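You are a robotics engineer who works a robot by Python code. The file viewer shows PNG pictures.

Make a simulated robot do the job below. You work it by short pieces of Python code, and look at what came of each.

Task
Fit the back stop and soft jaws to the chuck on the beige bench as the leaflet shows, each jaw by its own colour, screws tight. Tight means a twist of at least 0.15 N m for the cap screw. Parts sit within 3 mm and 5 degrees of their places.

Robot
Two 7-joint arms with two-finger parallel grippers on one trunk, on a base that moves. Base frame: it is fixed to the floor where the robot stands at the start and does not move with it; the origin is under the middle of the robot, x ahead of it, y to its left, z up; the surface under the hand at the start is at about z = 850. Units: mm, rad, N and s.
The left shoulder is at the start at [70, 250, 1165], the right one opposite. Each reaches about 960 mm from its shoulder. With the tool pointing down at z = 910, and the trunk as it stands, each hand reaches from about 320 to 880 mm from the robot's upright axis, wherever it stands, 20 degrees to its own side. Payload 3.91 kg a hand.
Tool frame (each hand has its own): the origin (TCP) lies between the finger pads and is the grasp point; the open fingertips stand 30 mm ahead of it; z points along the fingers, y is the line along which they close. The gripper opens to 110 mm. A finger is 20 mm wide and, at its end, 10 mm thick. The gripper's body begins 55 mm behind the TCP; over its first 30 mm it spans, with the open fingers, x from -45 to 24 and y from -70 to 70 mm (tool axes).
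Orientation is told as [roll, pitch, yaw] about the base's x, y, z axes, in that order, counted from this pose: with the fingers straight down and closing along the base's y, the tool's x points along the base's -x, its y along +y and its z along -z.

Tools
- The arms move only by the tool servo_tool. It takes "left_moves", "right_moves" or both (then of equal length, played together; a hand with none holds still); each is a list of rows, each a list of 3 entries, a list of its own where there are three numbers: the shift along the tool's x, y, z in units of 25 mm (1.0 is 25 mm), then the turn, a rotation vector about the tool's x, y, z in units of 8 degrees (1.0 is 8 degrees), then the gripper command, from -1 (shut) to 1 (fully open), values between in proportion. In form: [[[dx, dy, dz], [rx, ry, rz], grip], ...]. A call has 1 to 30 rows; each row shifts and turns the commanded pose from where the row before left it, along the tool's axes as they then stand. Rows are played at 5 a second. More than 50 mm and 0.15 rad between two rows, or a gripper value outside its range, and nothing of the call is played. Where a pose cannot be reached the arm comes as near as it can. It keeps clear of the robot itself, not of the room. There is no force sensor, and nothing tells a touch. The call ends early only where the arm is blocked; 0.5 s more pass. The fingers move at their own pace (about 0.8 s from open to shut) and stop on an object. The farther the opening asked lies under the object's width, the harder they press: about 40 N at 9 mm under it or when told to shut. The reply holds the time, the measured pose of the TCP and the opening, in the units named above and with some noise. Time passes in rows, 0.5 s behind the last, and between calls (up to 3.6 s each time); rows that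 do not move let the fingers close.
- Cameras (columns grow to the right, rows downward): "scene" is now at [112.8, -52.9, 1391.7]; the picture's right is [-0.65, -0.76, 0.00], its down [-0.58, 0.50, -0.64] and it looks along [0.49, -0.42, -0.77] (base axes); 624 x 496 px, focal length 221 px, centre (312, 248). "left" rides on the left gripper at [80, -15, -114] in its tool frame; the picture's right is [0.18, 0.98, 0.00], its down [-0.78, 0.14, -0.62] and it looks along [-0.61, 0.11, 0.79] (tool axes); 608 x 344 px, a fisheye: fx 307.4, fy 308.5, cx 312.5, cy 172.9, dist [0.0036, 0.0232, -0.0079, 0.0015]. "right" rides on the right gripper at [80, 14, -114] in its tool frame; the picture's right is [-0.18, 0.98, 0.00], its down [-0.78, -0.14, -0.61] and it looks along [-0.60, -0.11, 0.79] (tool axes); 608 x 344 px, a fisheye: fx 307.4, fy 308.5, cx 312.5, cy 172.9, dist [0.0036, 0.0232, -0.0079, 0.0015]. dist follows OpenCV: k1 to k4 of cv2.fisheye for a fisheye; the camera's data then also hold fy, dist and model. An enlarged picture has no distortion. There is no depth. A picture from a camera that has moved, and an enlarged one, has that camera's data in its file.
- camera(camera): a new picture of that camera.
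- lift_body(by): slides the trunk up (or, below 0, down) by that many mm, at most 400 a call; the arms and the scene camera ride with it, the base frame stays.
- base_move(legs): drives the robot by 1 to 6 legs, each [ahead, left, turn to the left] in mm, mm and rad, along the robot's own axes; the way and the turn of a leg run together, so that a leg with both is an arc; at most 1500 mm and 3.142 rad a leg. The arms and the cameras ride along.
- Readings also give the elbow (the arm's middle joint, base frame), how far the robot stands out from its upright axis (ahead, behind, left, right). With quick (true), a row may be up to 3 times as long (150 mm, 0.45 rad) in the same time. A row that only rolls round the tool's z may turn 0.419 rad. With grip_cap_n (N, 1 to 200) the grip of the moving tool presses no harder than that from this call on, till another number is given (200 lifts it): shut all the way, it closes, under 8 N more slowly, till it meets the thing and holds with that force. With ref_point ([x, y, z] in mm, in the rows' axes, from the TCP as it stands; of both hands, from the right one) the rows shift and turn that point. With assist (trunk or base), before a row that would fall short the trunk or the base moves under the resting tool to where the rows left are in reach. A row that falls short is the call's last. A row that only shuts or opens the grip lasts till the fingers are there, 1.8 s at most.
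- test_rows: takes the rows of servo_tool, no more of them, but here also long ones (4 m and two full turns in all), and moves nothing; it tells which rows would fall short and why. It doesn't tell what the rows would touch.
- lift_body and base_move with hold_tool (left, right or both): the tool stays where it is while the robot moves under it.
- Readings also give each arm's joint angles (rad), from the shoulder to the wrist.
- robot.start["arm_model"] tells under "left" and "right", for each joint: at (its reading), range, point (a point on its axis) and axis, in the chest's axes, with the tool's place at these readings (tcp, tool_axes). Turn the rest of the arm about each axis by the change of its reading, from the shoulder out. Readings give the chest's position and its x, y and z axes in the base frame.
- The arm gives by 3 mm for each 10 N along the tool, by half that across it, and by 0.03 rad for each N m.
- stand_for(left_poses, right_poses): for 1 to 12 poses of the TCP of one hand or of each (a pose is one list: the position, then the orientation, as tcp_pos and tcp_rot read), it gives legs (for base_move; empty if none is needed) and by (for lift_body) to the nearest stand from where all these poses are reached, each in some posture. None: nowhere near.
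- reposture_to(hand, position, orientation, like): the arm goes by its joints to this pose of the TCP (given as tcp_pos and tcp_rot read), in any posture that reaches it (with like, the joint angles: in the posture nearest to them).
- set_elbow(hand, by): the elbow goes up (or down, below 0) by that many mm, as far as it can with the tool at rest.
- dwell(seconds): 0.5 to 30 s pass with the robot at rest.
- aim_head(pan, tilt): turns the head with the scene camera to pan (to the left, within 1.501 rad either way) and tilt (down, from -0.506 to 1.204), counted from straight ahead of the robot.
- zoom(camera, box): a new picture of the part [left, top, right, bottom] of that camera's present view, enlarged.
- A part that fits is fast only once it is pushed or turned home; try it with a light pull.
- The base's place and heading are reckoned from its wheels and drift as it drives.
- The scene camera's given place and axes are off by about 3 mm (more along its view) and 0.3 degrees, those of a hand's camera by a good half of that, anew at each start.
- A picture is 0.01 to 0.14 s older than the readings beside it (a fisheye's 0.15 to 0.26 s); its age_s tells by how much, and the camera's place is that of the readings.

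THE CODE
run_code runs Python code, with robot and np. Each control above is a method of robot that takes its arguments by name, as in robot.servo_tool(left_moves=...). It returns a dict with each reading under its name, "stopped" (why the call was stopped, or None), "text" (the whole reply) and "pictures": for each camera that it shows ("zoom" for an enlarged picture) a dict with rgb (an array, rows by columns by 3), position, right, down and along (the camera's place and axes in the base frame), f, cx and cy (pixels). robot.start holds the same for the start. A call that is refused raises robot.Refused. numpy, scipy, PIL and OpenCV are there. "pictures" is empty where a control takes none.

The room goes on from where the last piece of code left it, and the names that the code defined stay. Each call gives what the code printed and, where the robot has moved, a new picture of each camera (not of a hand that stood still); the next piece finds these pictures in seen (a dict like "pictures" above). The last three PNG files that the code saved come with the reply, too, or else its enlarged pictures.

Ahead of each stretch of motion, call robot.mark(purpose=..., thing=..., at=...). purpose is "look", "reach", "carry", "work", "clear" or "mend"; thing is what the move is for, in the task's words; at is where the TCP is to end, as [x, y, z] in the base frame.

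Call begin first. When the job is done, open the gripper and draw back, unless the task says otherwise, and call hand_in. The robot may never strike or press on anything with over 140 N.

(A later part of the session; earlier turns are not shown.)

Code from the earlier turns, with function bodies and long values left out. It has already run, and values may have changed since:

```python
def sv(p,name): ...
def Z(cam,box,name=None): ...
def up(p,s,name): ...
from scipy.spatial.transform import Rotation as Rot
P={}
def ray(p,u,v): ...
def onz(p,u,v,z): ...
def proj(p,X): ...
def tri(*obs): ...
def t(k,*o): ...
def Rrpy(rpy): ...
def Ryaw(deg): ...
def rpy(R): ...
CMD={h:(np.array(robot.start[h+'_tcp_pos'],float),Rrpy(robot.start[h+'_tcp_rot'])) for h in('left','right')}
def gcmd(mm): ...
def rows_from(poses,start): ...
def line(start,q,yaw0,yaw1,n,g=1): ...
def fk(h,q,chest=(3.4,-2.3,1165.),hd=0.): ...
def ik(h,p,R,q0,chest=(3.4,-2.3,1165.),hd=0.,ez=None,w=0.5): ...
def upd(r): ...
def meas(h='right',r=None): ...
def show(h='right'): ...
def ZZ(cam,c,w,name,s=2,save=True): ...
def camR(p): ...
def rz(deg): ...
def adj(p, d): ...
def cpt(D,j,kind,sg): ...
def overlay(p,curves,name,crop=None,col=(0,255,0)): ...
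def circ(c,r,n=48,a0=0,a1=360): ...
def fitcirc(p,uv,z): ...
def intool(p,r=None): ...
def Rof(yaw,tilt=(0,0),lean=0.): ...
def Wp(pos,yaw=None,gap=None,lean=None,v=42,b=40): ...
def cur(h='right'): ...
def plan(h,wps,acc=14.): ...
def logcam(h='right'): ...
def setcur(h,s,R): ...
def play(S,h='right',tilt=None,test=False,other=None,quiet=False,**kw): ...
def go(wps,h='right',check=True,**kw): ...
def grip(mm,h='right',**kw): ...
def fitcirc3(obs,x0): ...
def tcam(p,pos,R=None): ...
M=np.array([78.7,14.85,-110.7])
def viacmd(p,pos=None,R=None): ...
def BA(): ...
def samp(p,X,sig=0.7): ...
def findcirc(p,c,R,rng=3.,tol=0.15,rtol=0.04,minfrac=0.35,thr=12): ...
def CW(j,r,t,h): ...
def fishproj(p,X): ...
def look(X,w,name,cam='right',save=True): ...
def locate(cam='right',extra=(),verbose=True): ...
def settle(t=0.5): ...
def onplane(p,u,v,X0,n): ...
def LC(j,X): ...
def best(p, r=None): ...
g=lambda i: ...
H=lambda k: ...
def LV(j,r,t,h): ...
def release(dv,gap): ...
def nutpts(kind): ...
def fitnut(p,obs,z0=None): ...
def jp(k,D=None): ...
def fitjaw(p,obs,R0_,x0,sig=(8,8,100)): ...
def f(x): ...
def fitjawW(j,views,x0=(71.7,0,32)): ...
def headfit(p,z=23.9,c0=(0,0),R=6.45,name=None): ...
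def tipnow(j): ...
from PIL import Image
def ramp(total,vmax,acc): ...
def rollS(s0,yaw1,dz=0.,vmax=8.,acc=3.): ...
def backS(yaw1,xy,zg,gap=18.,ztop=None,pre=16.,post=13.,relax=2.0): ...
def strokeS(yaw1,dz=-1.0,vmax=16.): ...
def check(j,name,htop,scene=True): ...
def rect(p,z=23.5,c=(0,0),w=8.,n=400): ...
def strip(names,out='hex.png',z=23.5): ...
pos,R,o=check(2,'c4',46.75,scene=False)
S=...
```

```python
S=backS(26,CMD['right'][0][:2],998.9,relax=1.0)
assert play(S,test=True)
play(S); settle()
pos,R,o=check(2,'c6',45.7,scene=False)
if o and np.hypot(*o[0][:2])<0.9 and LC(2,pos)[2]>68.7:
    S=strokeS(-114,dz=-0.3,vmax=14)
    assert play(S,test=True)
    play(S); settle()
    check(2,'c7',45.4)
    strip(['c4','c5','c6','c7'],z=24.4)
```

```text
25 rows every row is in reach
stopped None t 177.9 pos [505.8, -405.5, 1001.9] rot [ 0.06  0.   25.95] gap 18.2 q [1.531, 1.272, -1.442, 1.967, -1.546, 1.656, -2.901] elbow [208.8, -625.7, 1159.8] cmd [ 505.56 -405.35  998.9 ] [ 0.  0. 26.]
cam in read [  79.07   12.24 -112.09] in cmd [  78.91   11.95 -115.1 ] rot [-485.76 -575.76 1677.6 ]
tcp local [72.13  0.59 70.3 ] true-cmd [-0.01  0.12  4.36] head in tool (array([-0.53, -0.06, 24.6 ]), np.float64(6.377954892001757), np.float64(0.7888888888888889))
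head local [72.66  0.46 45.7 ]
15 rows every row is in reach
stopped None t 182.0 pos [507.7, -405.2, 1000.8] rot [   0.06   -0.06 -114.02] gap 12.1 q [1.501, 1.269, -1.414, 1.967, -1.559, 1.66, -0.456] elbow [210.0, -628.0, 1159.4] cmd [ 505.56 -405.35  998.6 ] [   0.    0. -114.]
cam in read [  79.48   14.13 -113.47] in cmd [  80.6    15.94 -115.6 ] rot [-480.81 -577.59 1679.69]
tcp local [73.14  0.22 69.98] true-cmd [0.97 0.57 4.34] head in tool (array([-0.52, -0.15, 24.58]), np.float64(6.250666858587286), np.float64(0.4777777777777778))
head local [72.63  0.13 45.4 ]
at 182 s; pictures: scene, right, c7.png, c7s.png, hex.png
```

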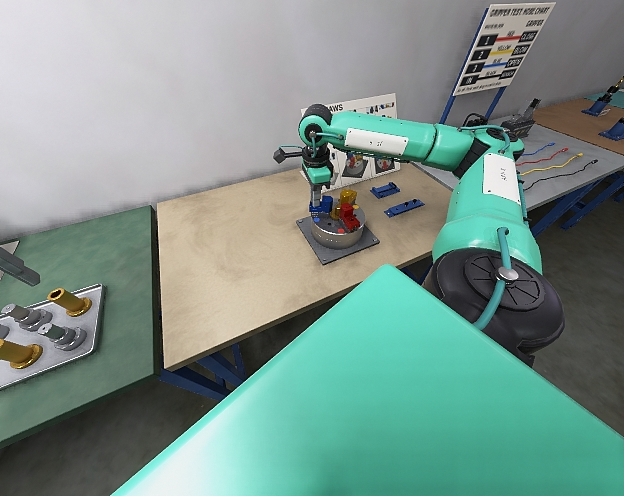

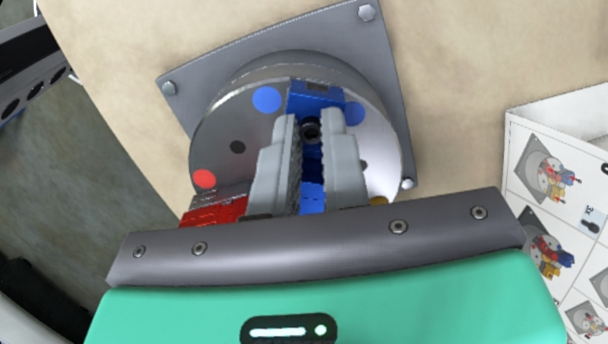

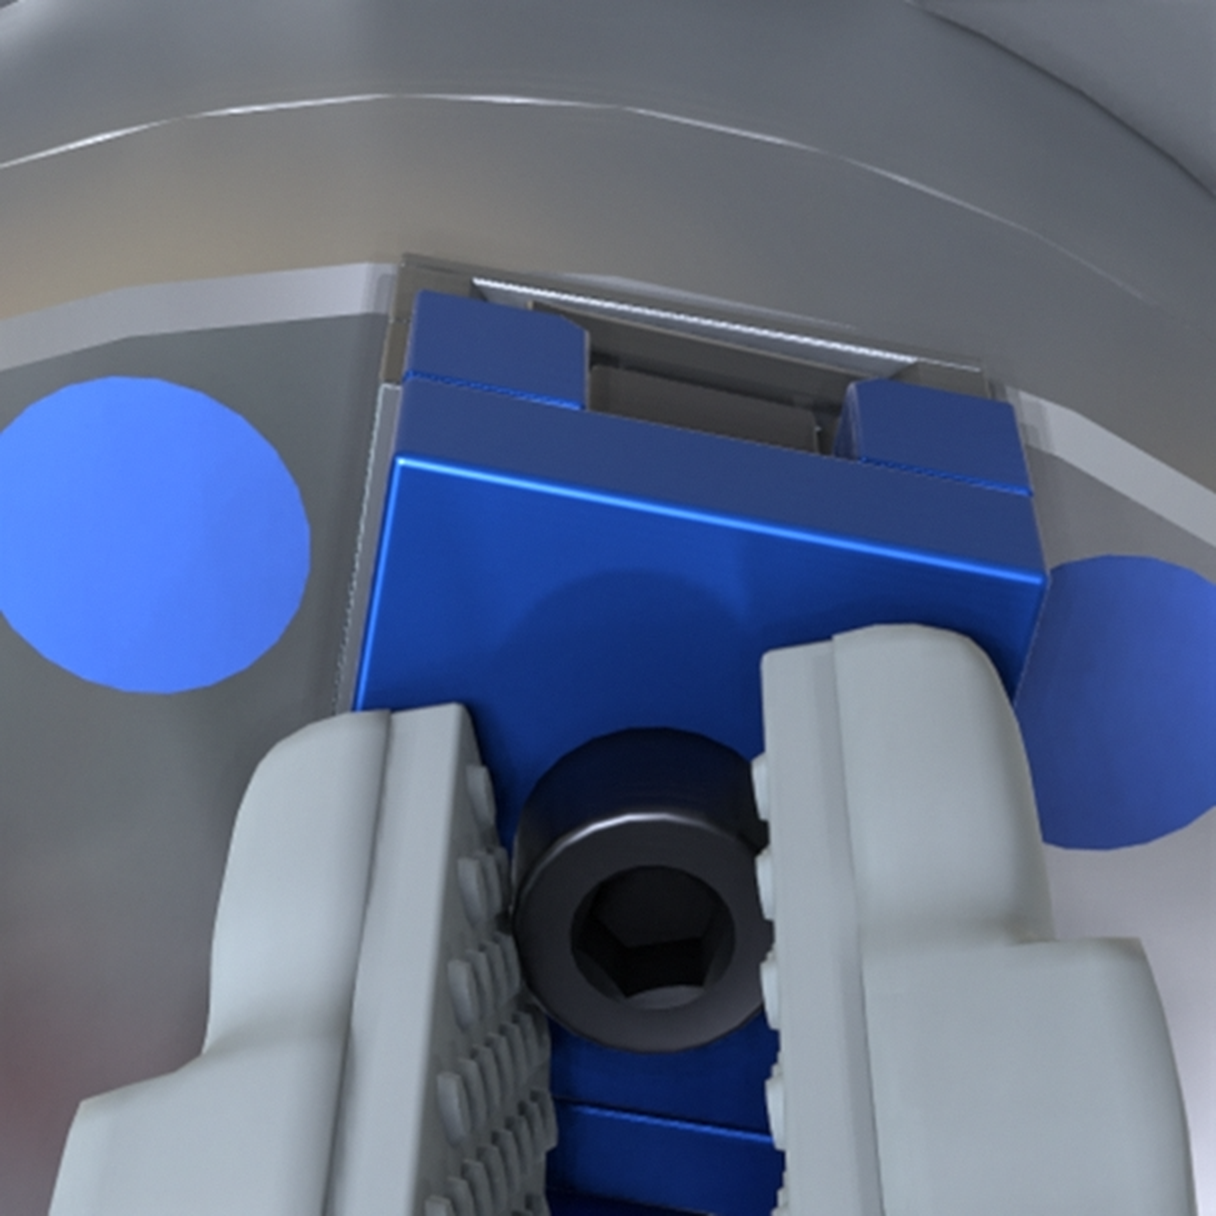

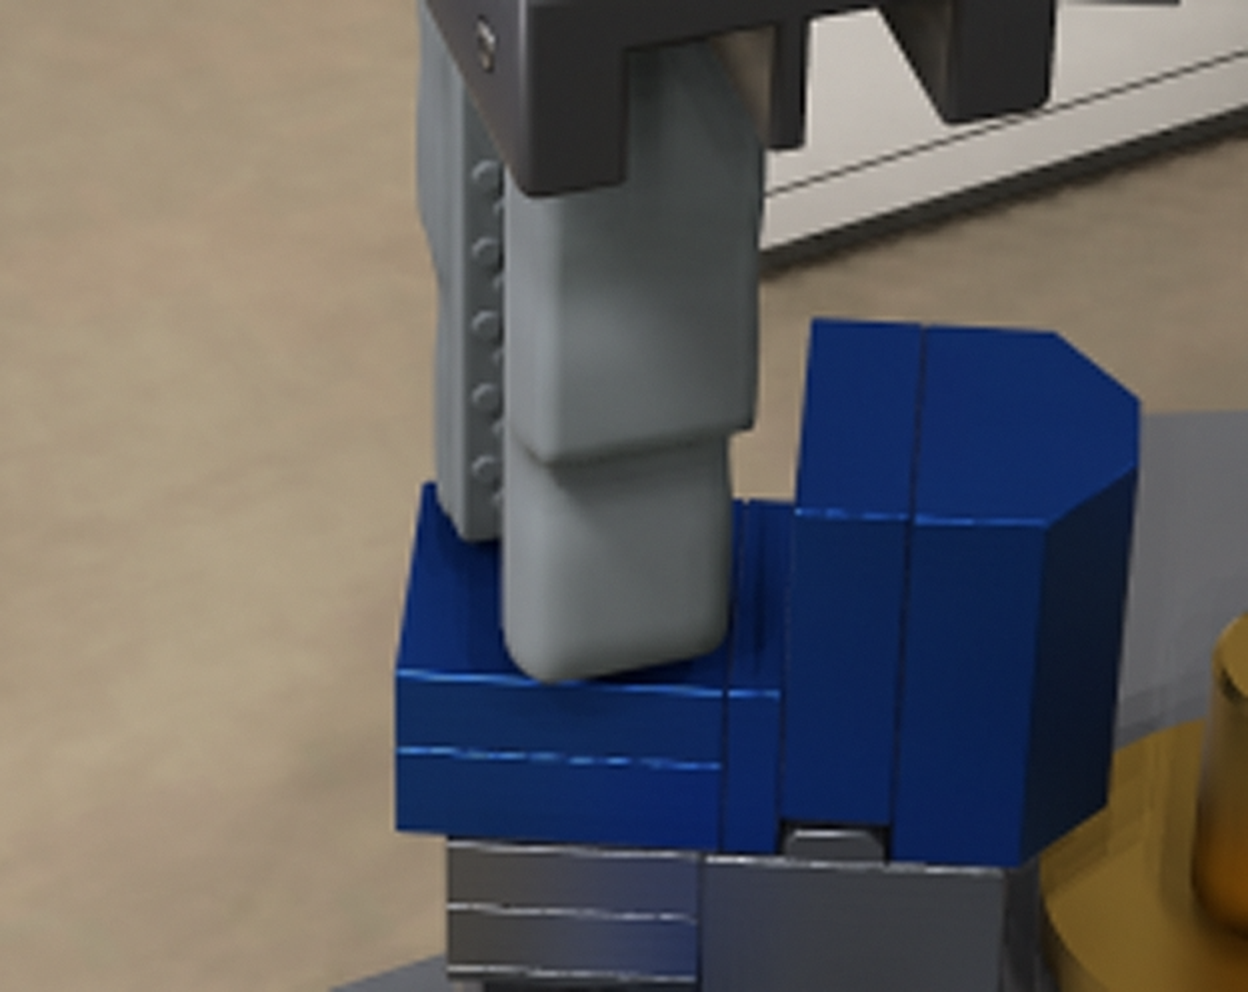

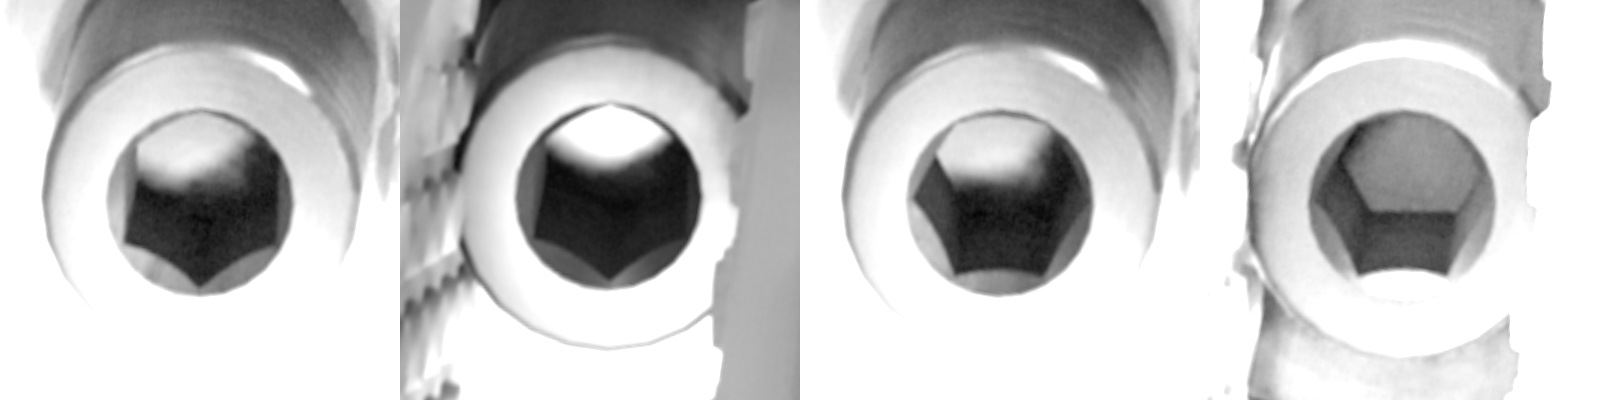

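```python
def contS(yaw1,dz=0.,vmax=14.):
    s=cur(); S=[]; tot=s[3]-yaw1
    if tot<60: return rollS(s,yaw1,dz=dz,vmax=7,acc=3)
    v=[4.,8.,12.]; e=[11.,7.,3.]; rest=tot-sum(v)-sum(e); n=int(np.ceil(rest/vmax)); a=s
    for i,dv in enumerate(v+[rest/n]*n+e):
        a=a.copy(); a[3]-=dv
        if i<2: a[2]+=dz/2
        S.append(a)
    return S
S=contS(-282)
assert play(S,test=True)
play(S); settle()
check(2,'c8',45.4)
strip(['c6','c7','c8'],z=24.4)
```

```text
15 rows every row is in reach
stopped None t 185.8 pos [506.2, -404.6, 1000.9] rot [-0.29 -0.06 78.15] gap 12.0 q [1.527, 1.274, -1.449, 1.974, -1.557, 1.641, 2.478] elbow [207.3, -627.6, 1162.7] cmd [ 505.56 -405.35  998.6 ] [ 0.  0. 78.]
cam in read [  81.01   15.01 -111.96] in cmd [  80.31   14.89 -114.1 ] rot [-484.29 -579.66 1679.12]
tcp local [73.02  0.5  69.17] true-cmd [0.68 0.68 3.53] head in tool (array([ 0.57,  0.08, 23.77]), np.float64(6.2182939273804605), np.float64(0.45555555555555555))
head local [72.61  0.2  45.4 ]
at 186 s; pictures: scene, right, c8.png, c8s.png, hex.png
```

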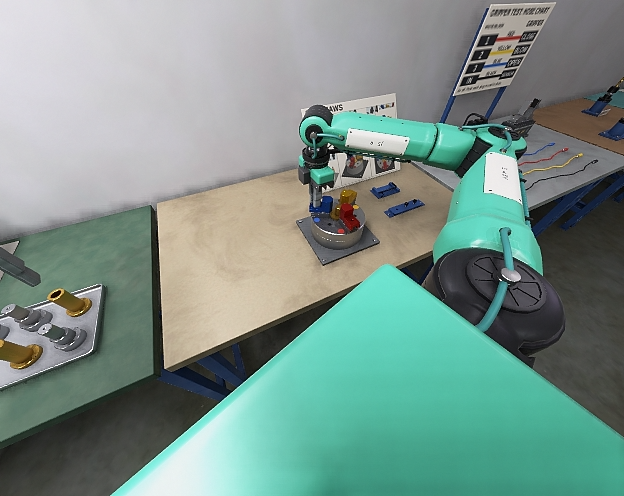

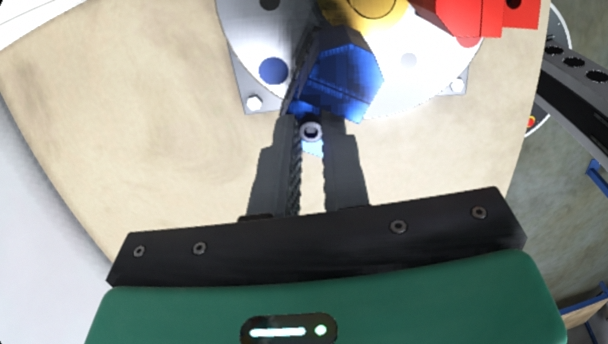

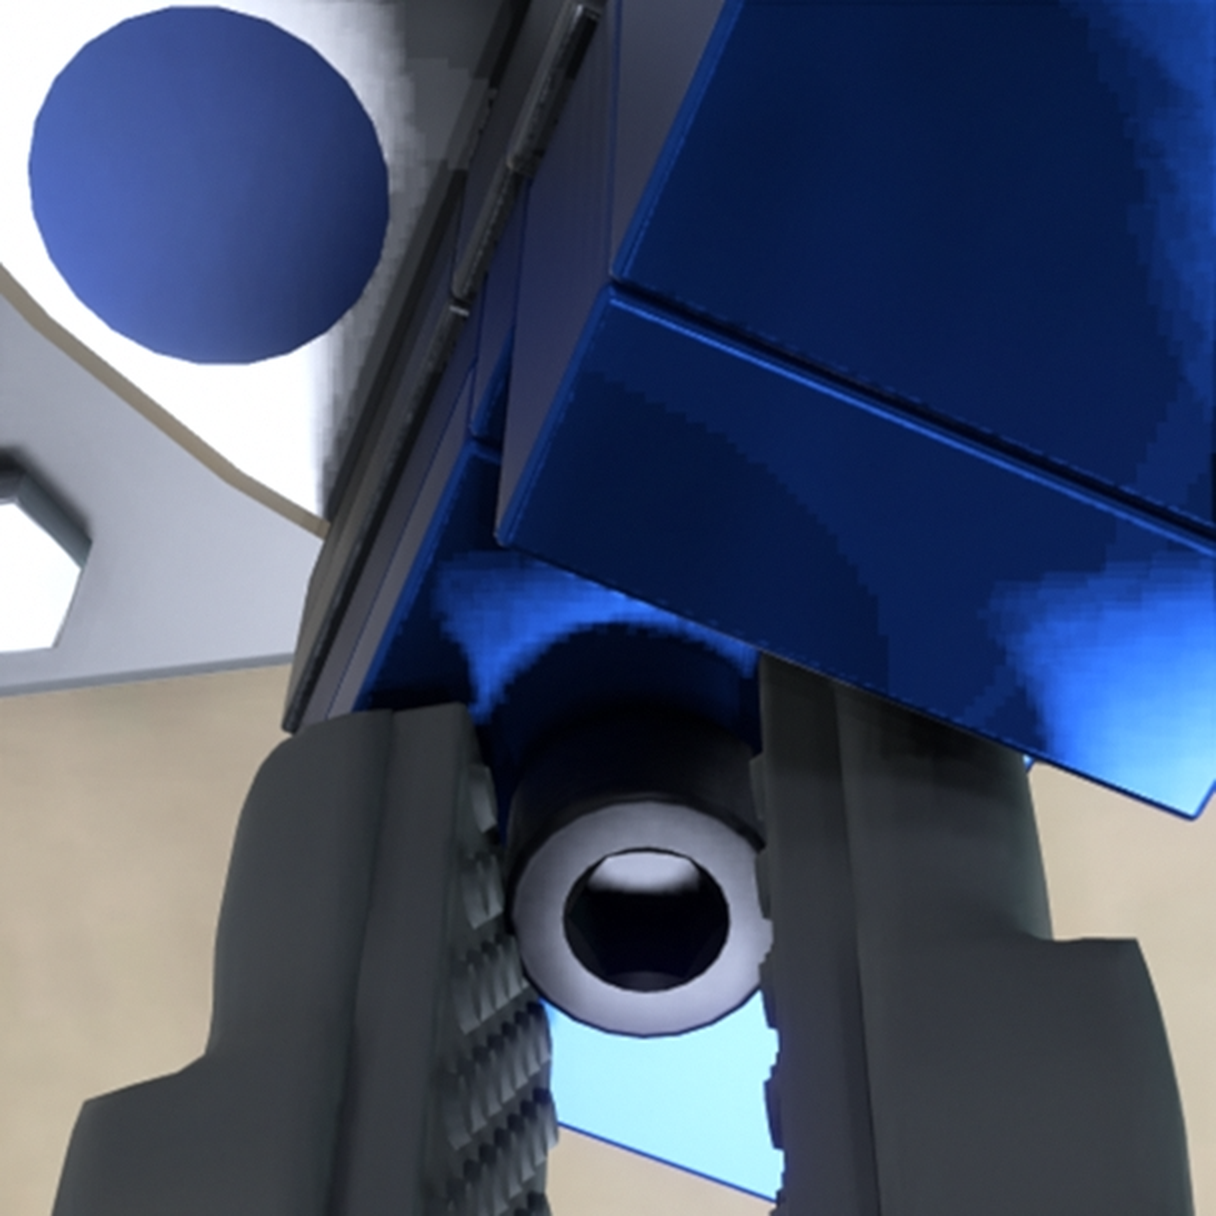

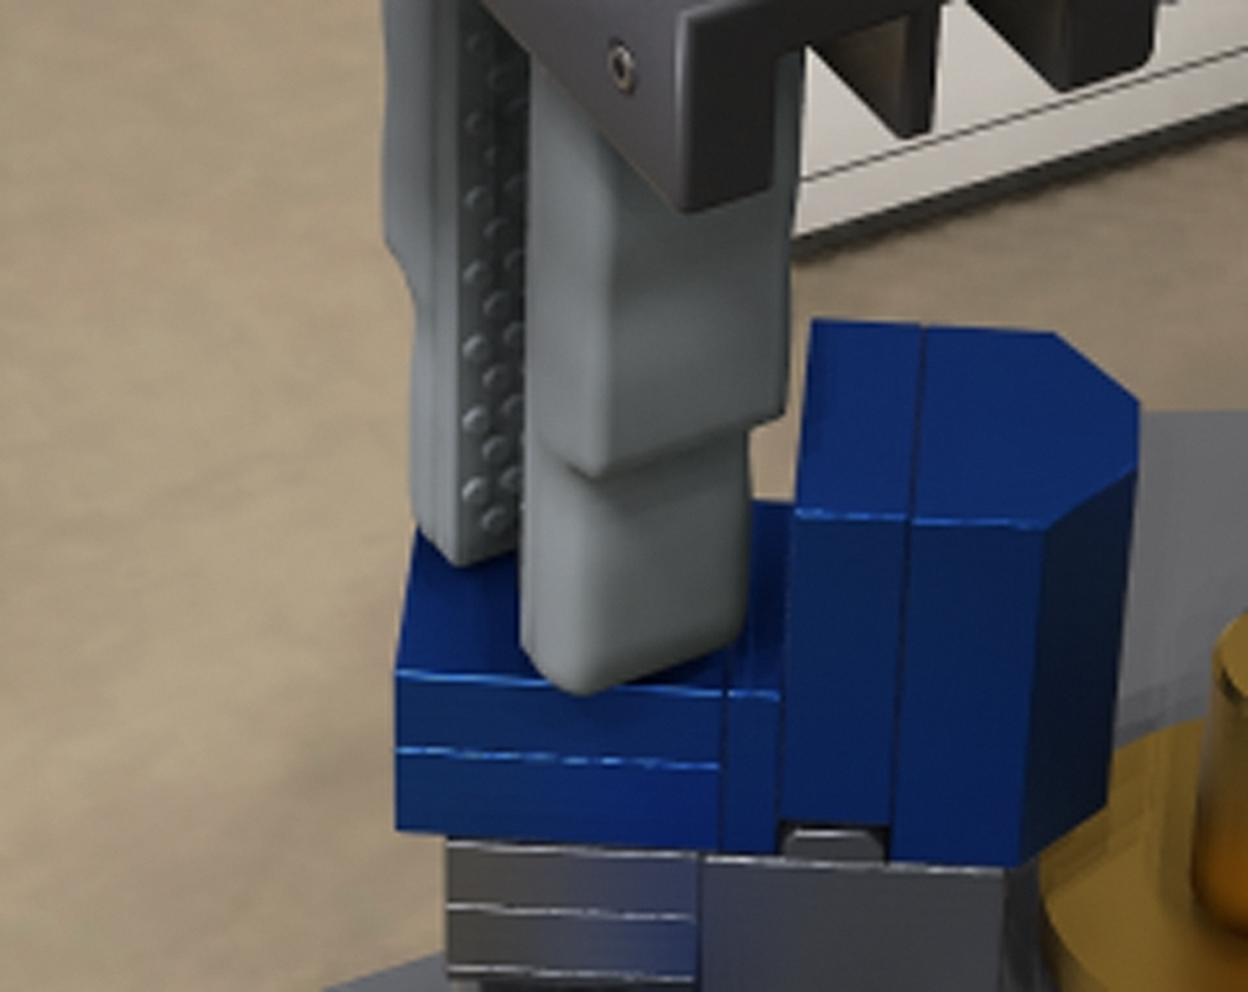

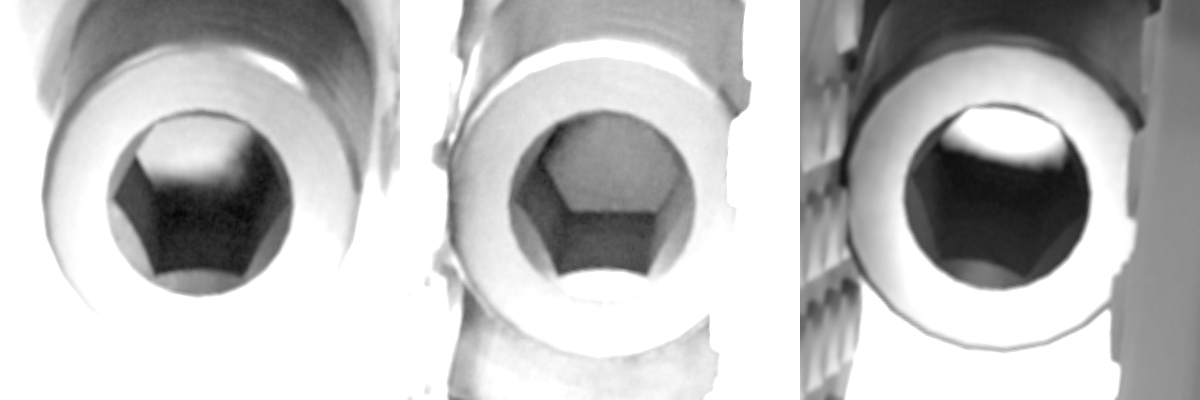

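```python
for i in range(3): pos,R,d=locate(verbose=False); print('rot err',1000*Rot.from_matrix(R@CMD['right'][1].T).as_rotvec())
S=contS(-304)
r=play(S); 
pos,R,d=locate(verbose=False); print('rot err',1000*Rot.from_matrix(R@CMD['right'][1].T).as_rotvec())
settle(); show()
for i in range(3): pos,R,d=locate(verbose=False); print('rot err',1000*Rot.from_matrix(R@CMD['right'][1].T).as_rotvec())
check(2,'c9',45.4)
strip(['c7','c8','c9'],z=24.0)
```

```text
rot err [ 1.76 -5.1  -2.45]
rot err [ 1.76 -5.11 -2.35]
rot err [ 1.77 -5.07 -2.42]
stopped None t 187.7 pos [506.2, -406.9, 999.0] rot [-0.11 -0.17 55.92] gap 12.0 q [1.517, 1.278, -1.436, 1.972, -1.557, 1.646, 2.861] elbow [206.8, -626.3, 1162.6] cmd [ 505.56 -405.35  998.6 ] [ 0.  0. 56.]
cam in read [  79.72   14.43 -113.57] in cmd [  80.97   13.37 -113.7 ] rot [-482.79 -578.62 1677.86]
rot err [ 1.03 -3.26 31.61]
stopped None t 188.2 pos [506.2, -406.9, 999.0] rot [-0.11 -0.11 55.75] gap 11.9 q [1.517, 1.278, -1.435, 1.972, -1.557, 1.646, 2.862] elbow [206.8, -626.3, 1162.6] cmd [ 505.56 -405.35  998.6 ] [ 0.  0. 56.]
rot err [ 2.1  -2.33 -3.28]
rot err [ 2.1  -2.31 -3.28]
rot err [ 2.11 -2.32 -3.29]
tcp local [71.54 -0.07 69.06] true-cmd [ 0.04 -0.77  3.43] head in tool (array([-1.19, -0.08, 23.66]), np.float64(6.174948064808225), np.float64(0.4666666666666667))
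head local [72.79  0.08 45.4 ]
at 188 s; pictures: scene, right, c9.png, c9s.png, hex.png
```

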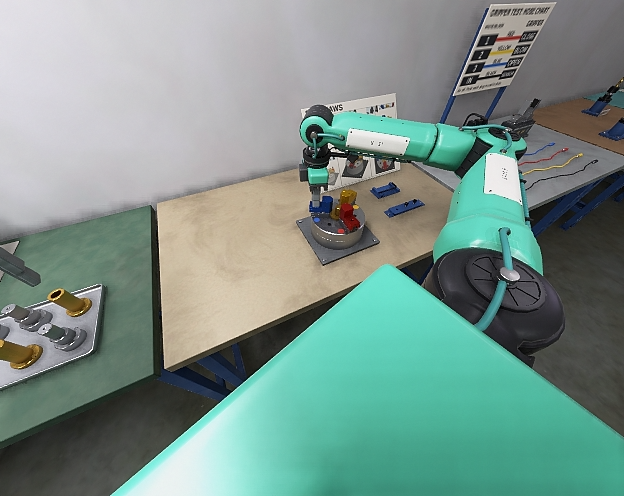

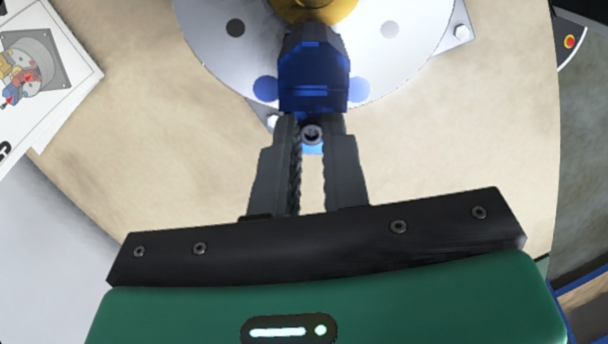

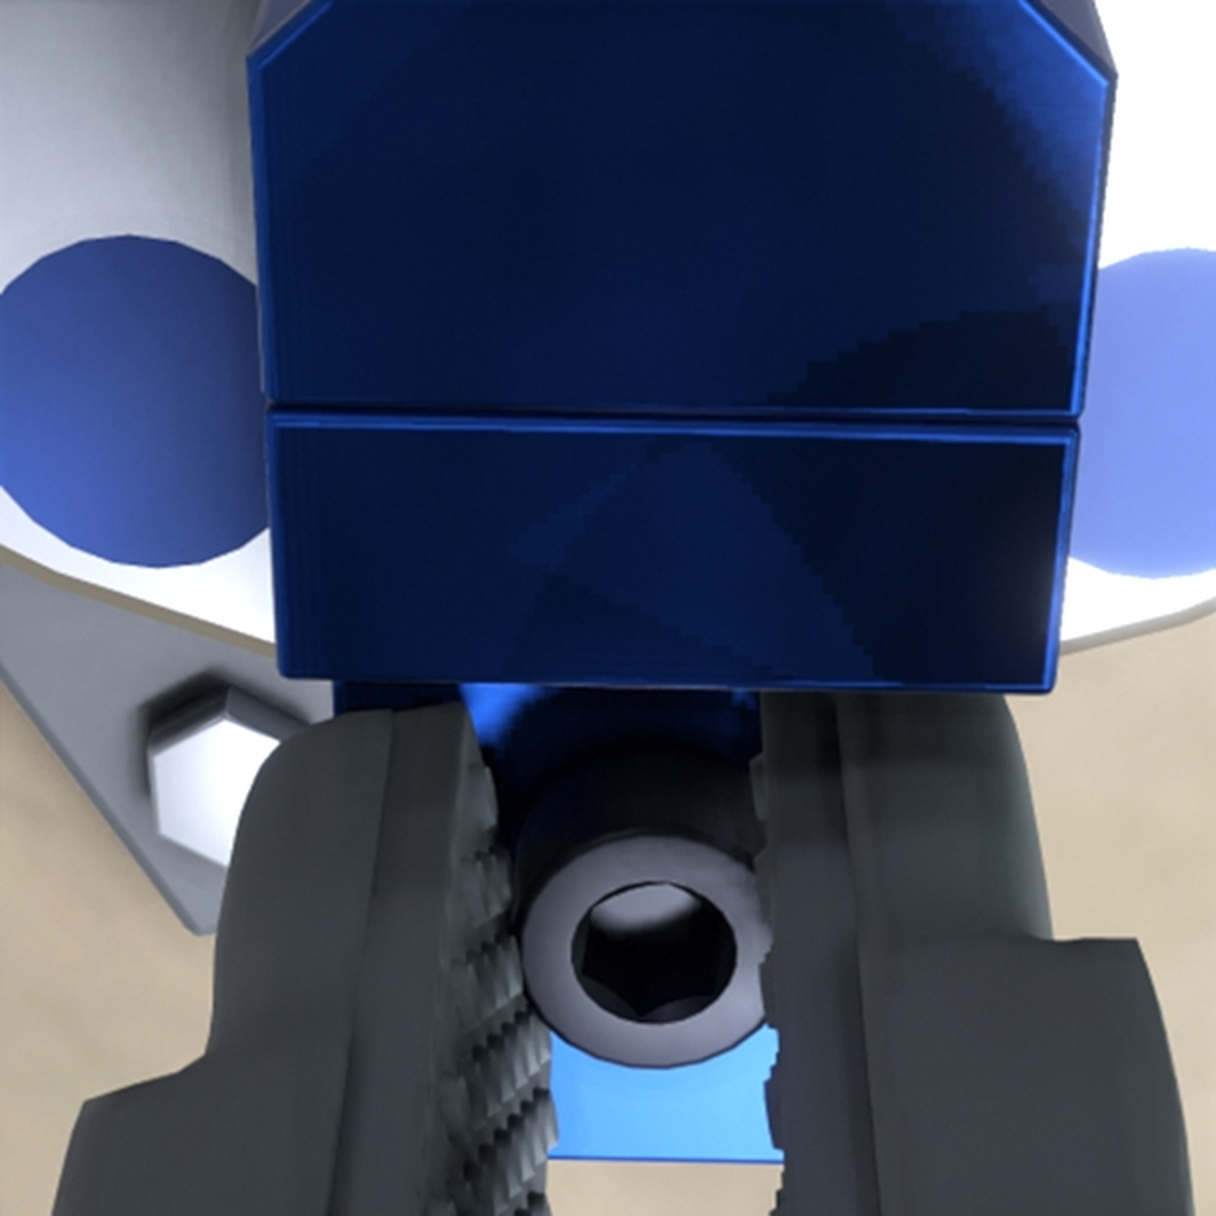

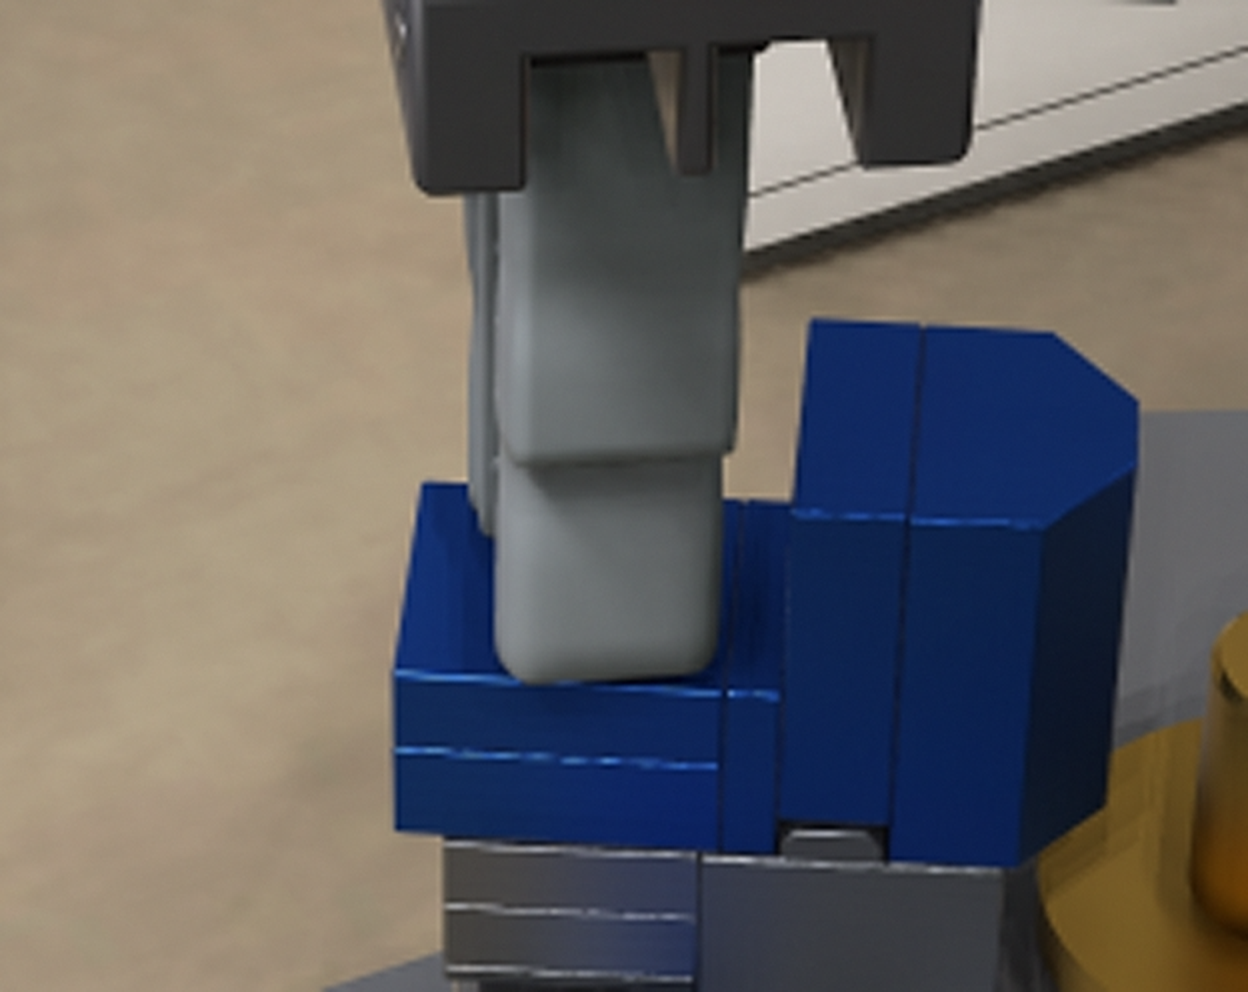

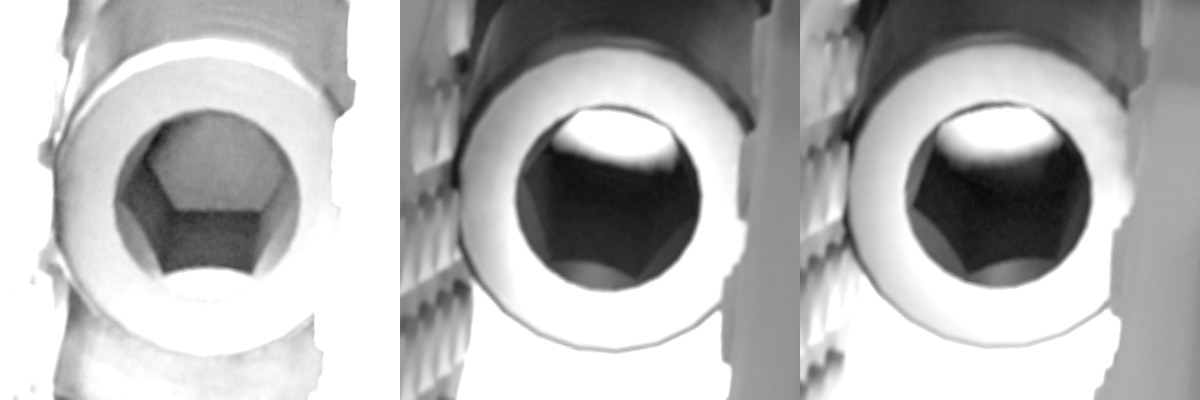

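```python
c=CMD['right'][0].copy()
robot.mark(purpose='clear',thing='cap screw',at=[float(c[0]),float(c[1]),1025.])
scr2=np.array([376.6,-744.9,878.3]); scr3=np.array([366.0,-783.3,878.3])
s=cur(); a=s.copy(); a[2]+=1; a[4]=18
S=[a.copy(),a.copy()]
for dz,dy in ((5,1),(14,6),(25,13)):
    b=a.copy(); b[2]+=dz; b[3]+=dy; S.append(b)
play(S,quiet=True)
robot.mark(purpose='reach',thing='cap screw',at=[float(scr2[0]),float(scr2[1]),901.])
go([Wp([c[0]-5,c[1]-14,1046],-280,20,b=18),Wp([420,-630,1046],-215,26,b=70),Wp([scr2[0],scr2[1],965],-165,26,b=40),Wp([scr2[0],scr2[1],921],-155,26)])
settle()
p=ZZ('right',(308,95),102,'d0')
o=headfit(p,z=44.,name='d0o.png'); print(o)
look(CW(2,72,0,44),26,'d0s',cam='scene')
```

```text
20 rows every row is in reach
stopped None t 193.9 pos [378.6, -744.6, 921.0] rot [  -0.29    0.06 -154.99] gap 25.8 q [1.417, 1.742, -1.58, 1.532, -1.534, 1.414, -0.649] elbow [22.7, -645.6, 1172.7] cmd [ 376.6 -744.9  921. ] [   0.    0. -155.]
cam in read [  79.29   13.98 -113.09] in cmd [  81.12   15.1  -113.1 ] rot [-482.3  -579.14 1679.05]
(array([-0.48,  2.39, 44.  ]), np.float64(6.345050339735928), np.float64(0.7111111111111111))
at 194 s; pictures: scene, right, d0.png, d0o.png, d0s.png
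```

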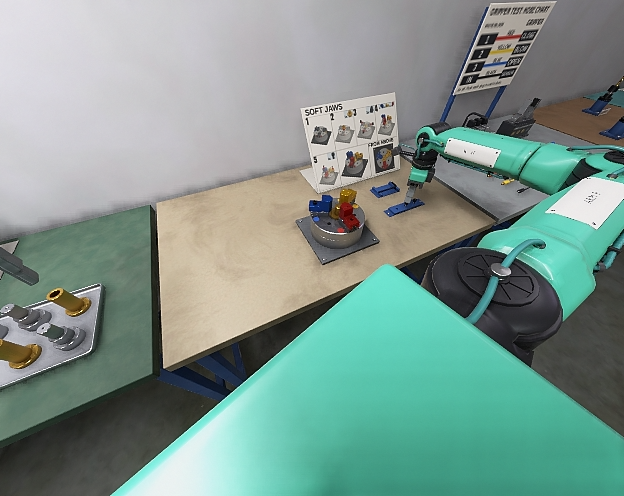

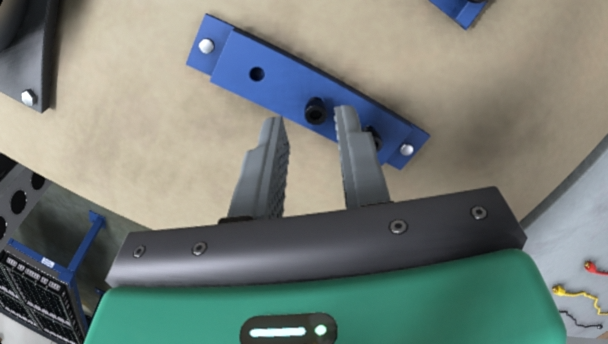

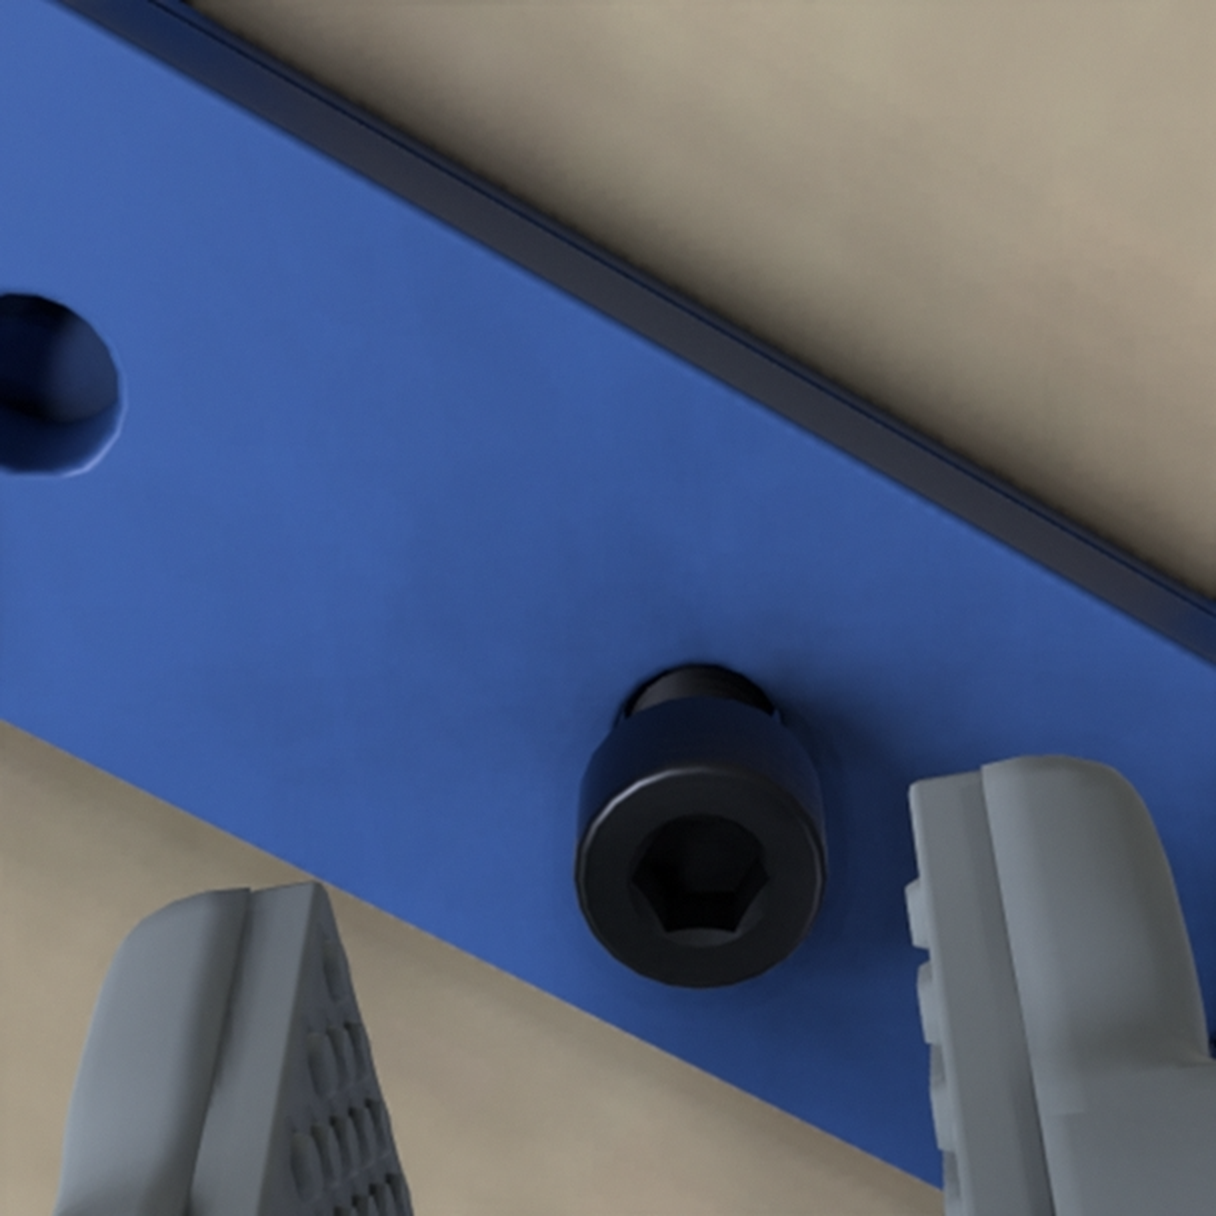

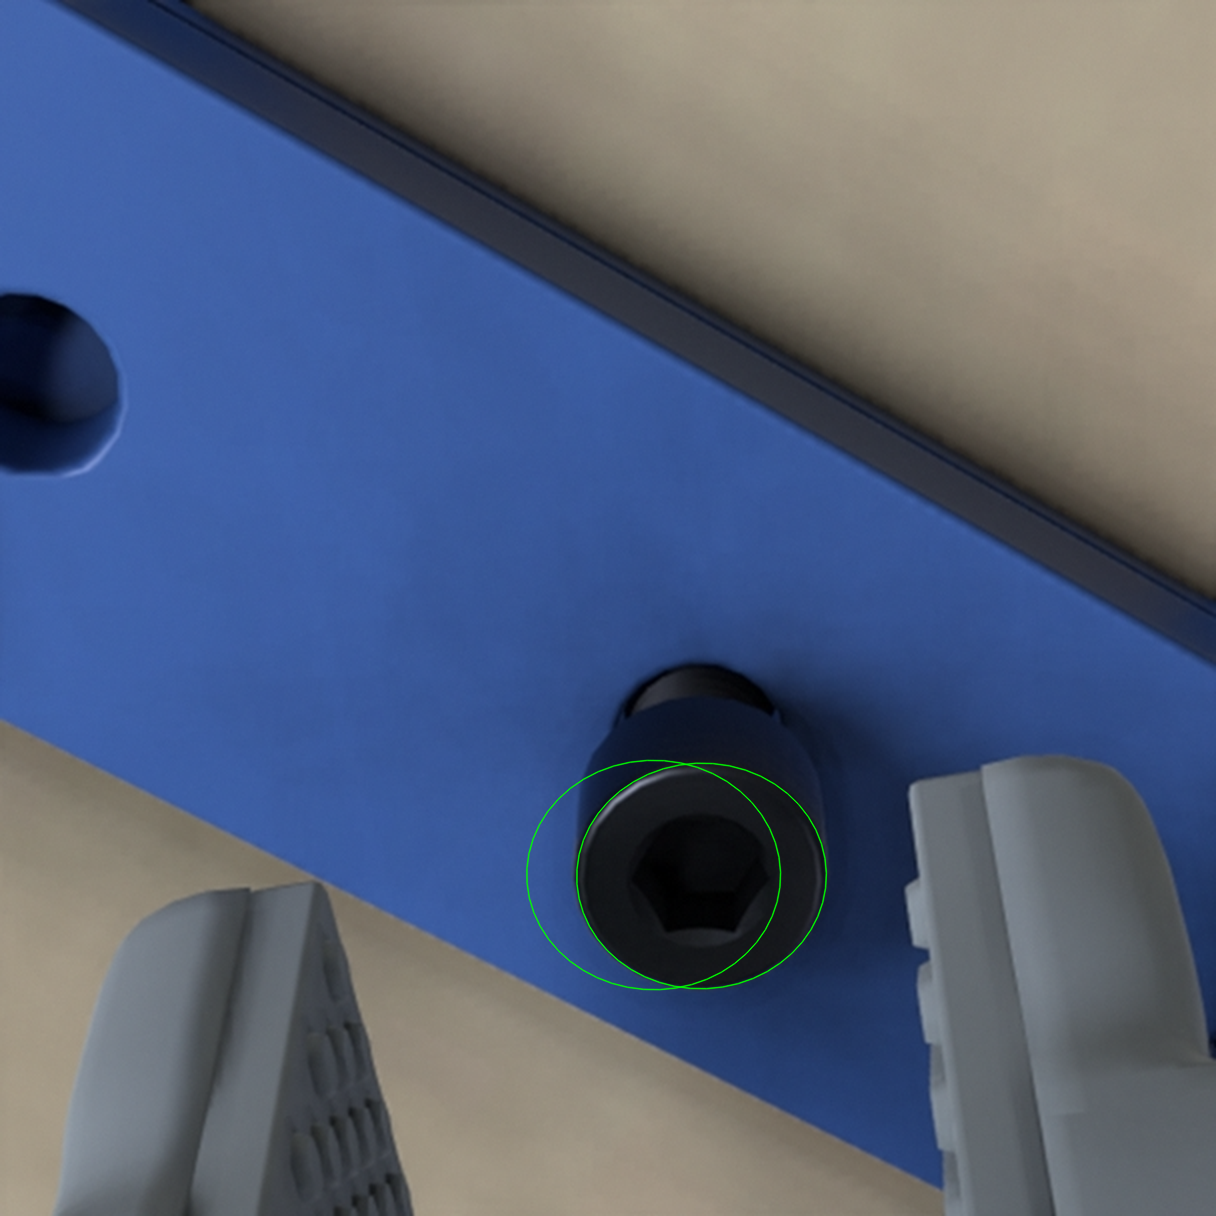

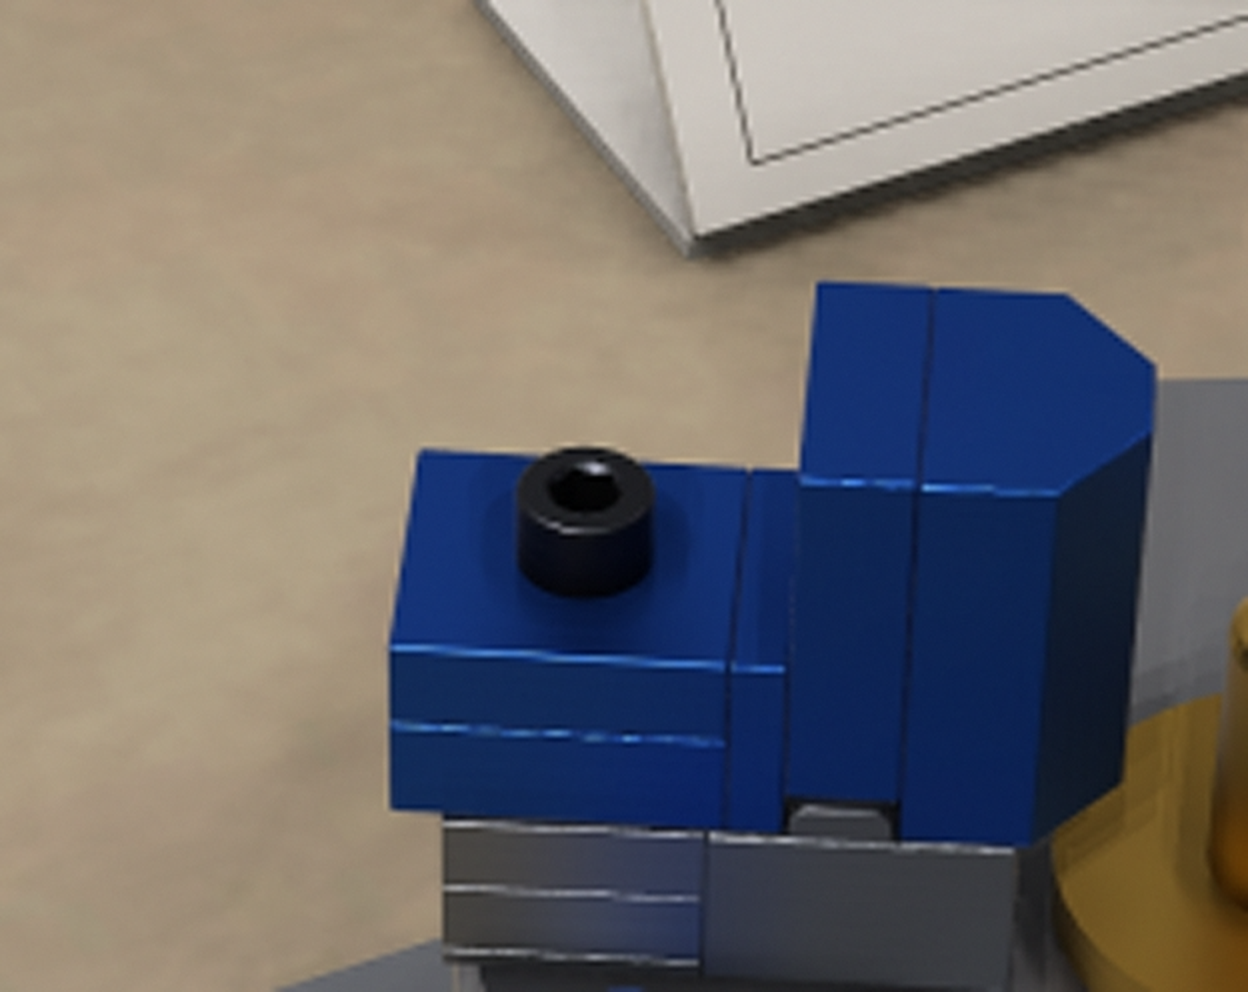

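```python
def headpos(p,z,name=None,c0=(0,0)):
    o=headfit(p,z=z,name=name,c0=c0); k=6.378/o[1]; return o[0], M+(o[0]-M)*k, o[1], o[2]
Rt=CMD['right'][1]; dv=Rt@np.array([-0.65,2.2,20.4]); c=CMD['right'][0]+dv
go([Wp(c+[0,0,9],gap=22,v=10,b=5),Wp(c,gap=20,v=8)])
settle()
p=ZZ('right',(308,108),102,'d1')
print(headpos(p,24.3,'d1o.png'))
```

```text
3 rows every row is in reach
stopped None t 195.3 pos [378.1, -748.3, 903.6] rot [  -0.06    0.11 -155.1 ] gap 20.0 q [1.393, 1.733, -1.607, 1.517, -1.529, 1.358, -0.654] elbow [27.9, -647.0, 1171.3] cmd [ 376.94 -747.17  900.6 ] [   0.    0. -155.]
cam in read [  79.82   15.34 -110.76] in cmd [  80.14   17.1  -113.9 ] rot [-482.58 -580.19 1678.45]
(array([ 0.97, -0.72, 24.3 ]), array([-0.66, -1.05, 27.13]), np.float64(6.24713531827819), np.float64(0.8))
at 196 s; pictures: scene, right, d1.png, d1o.png
```

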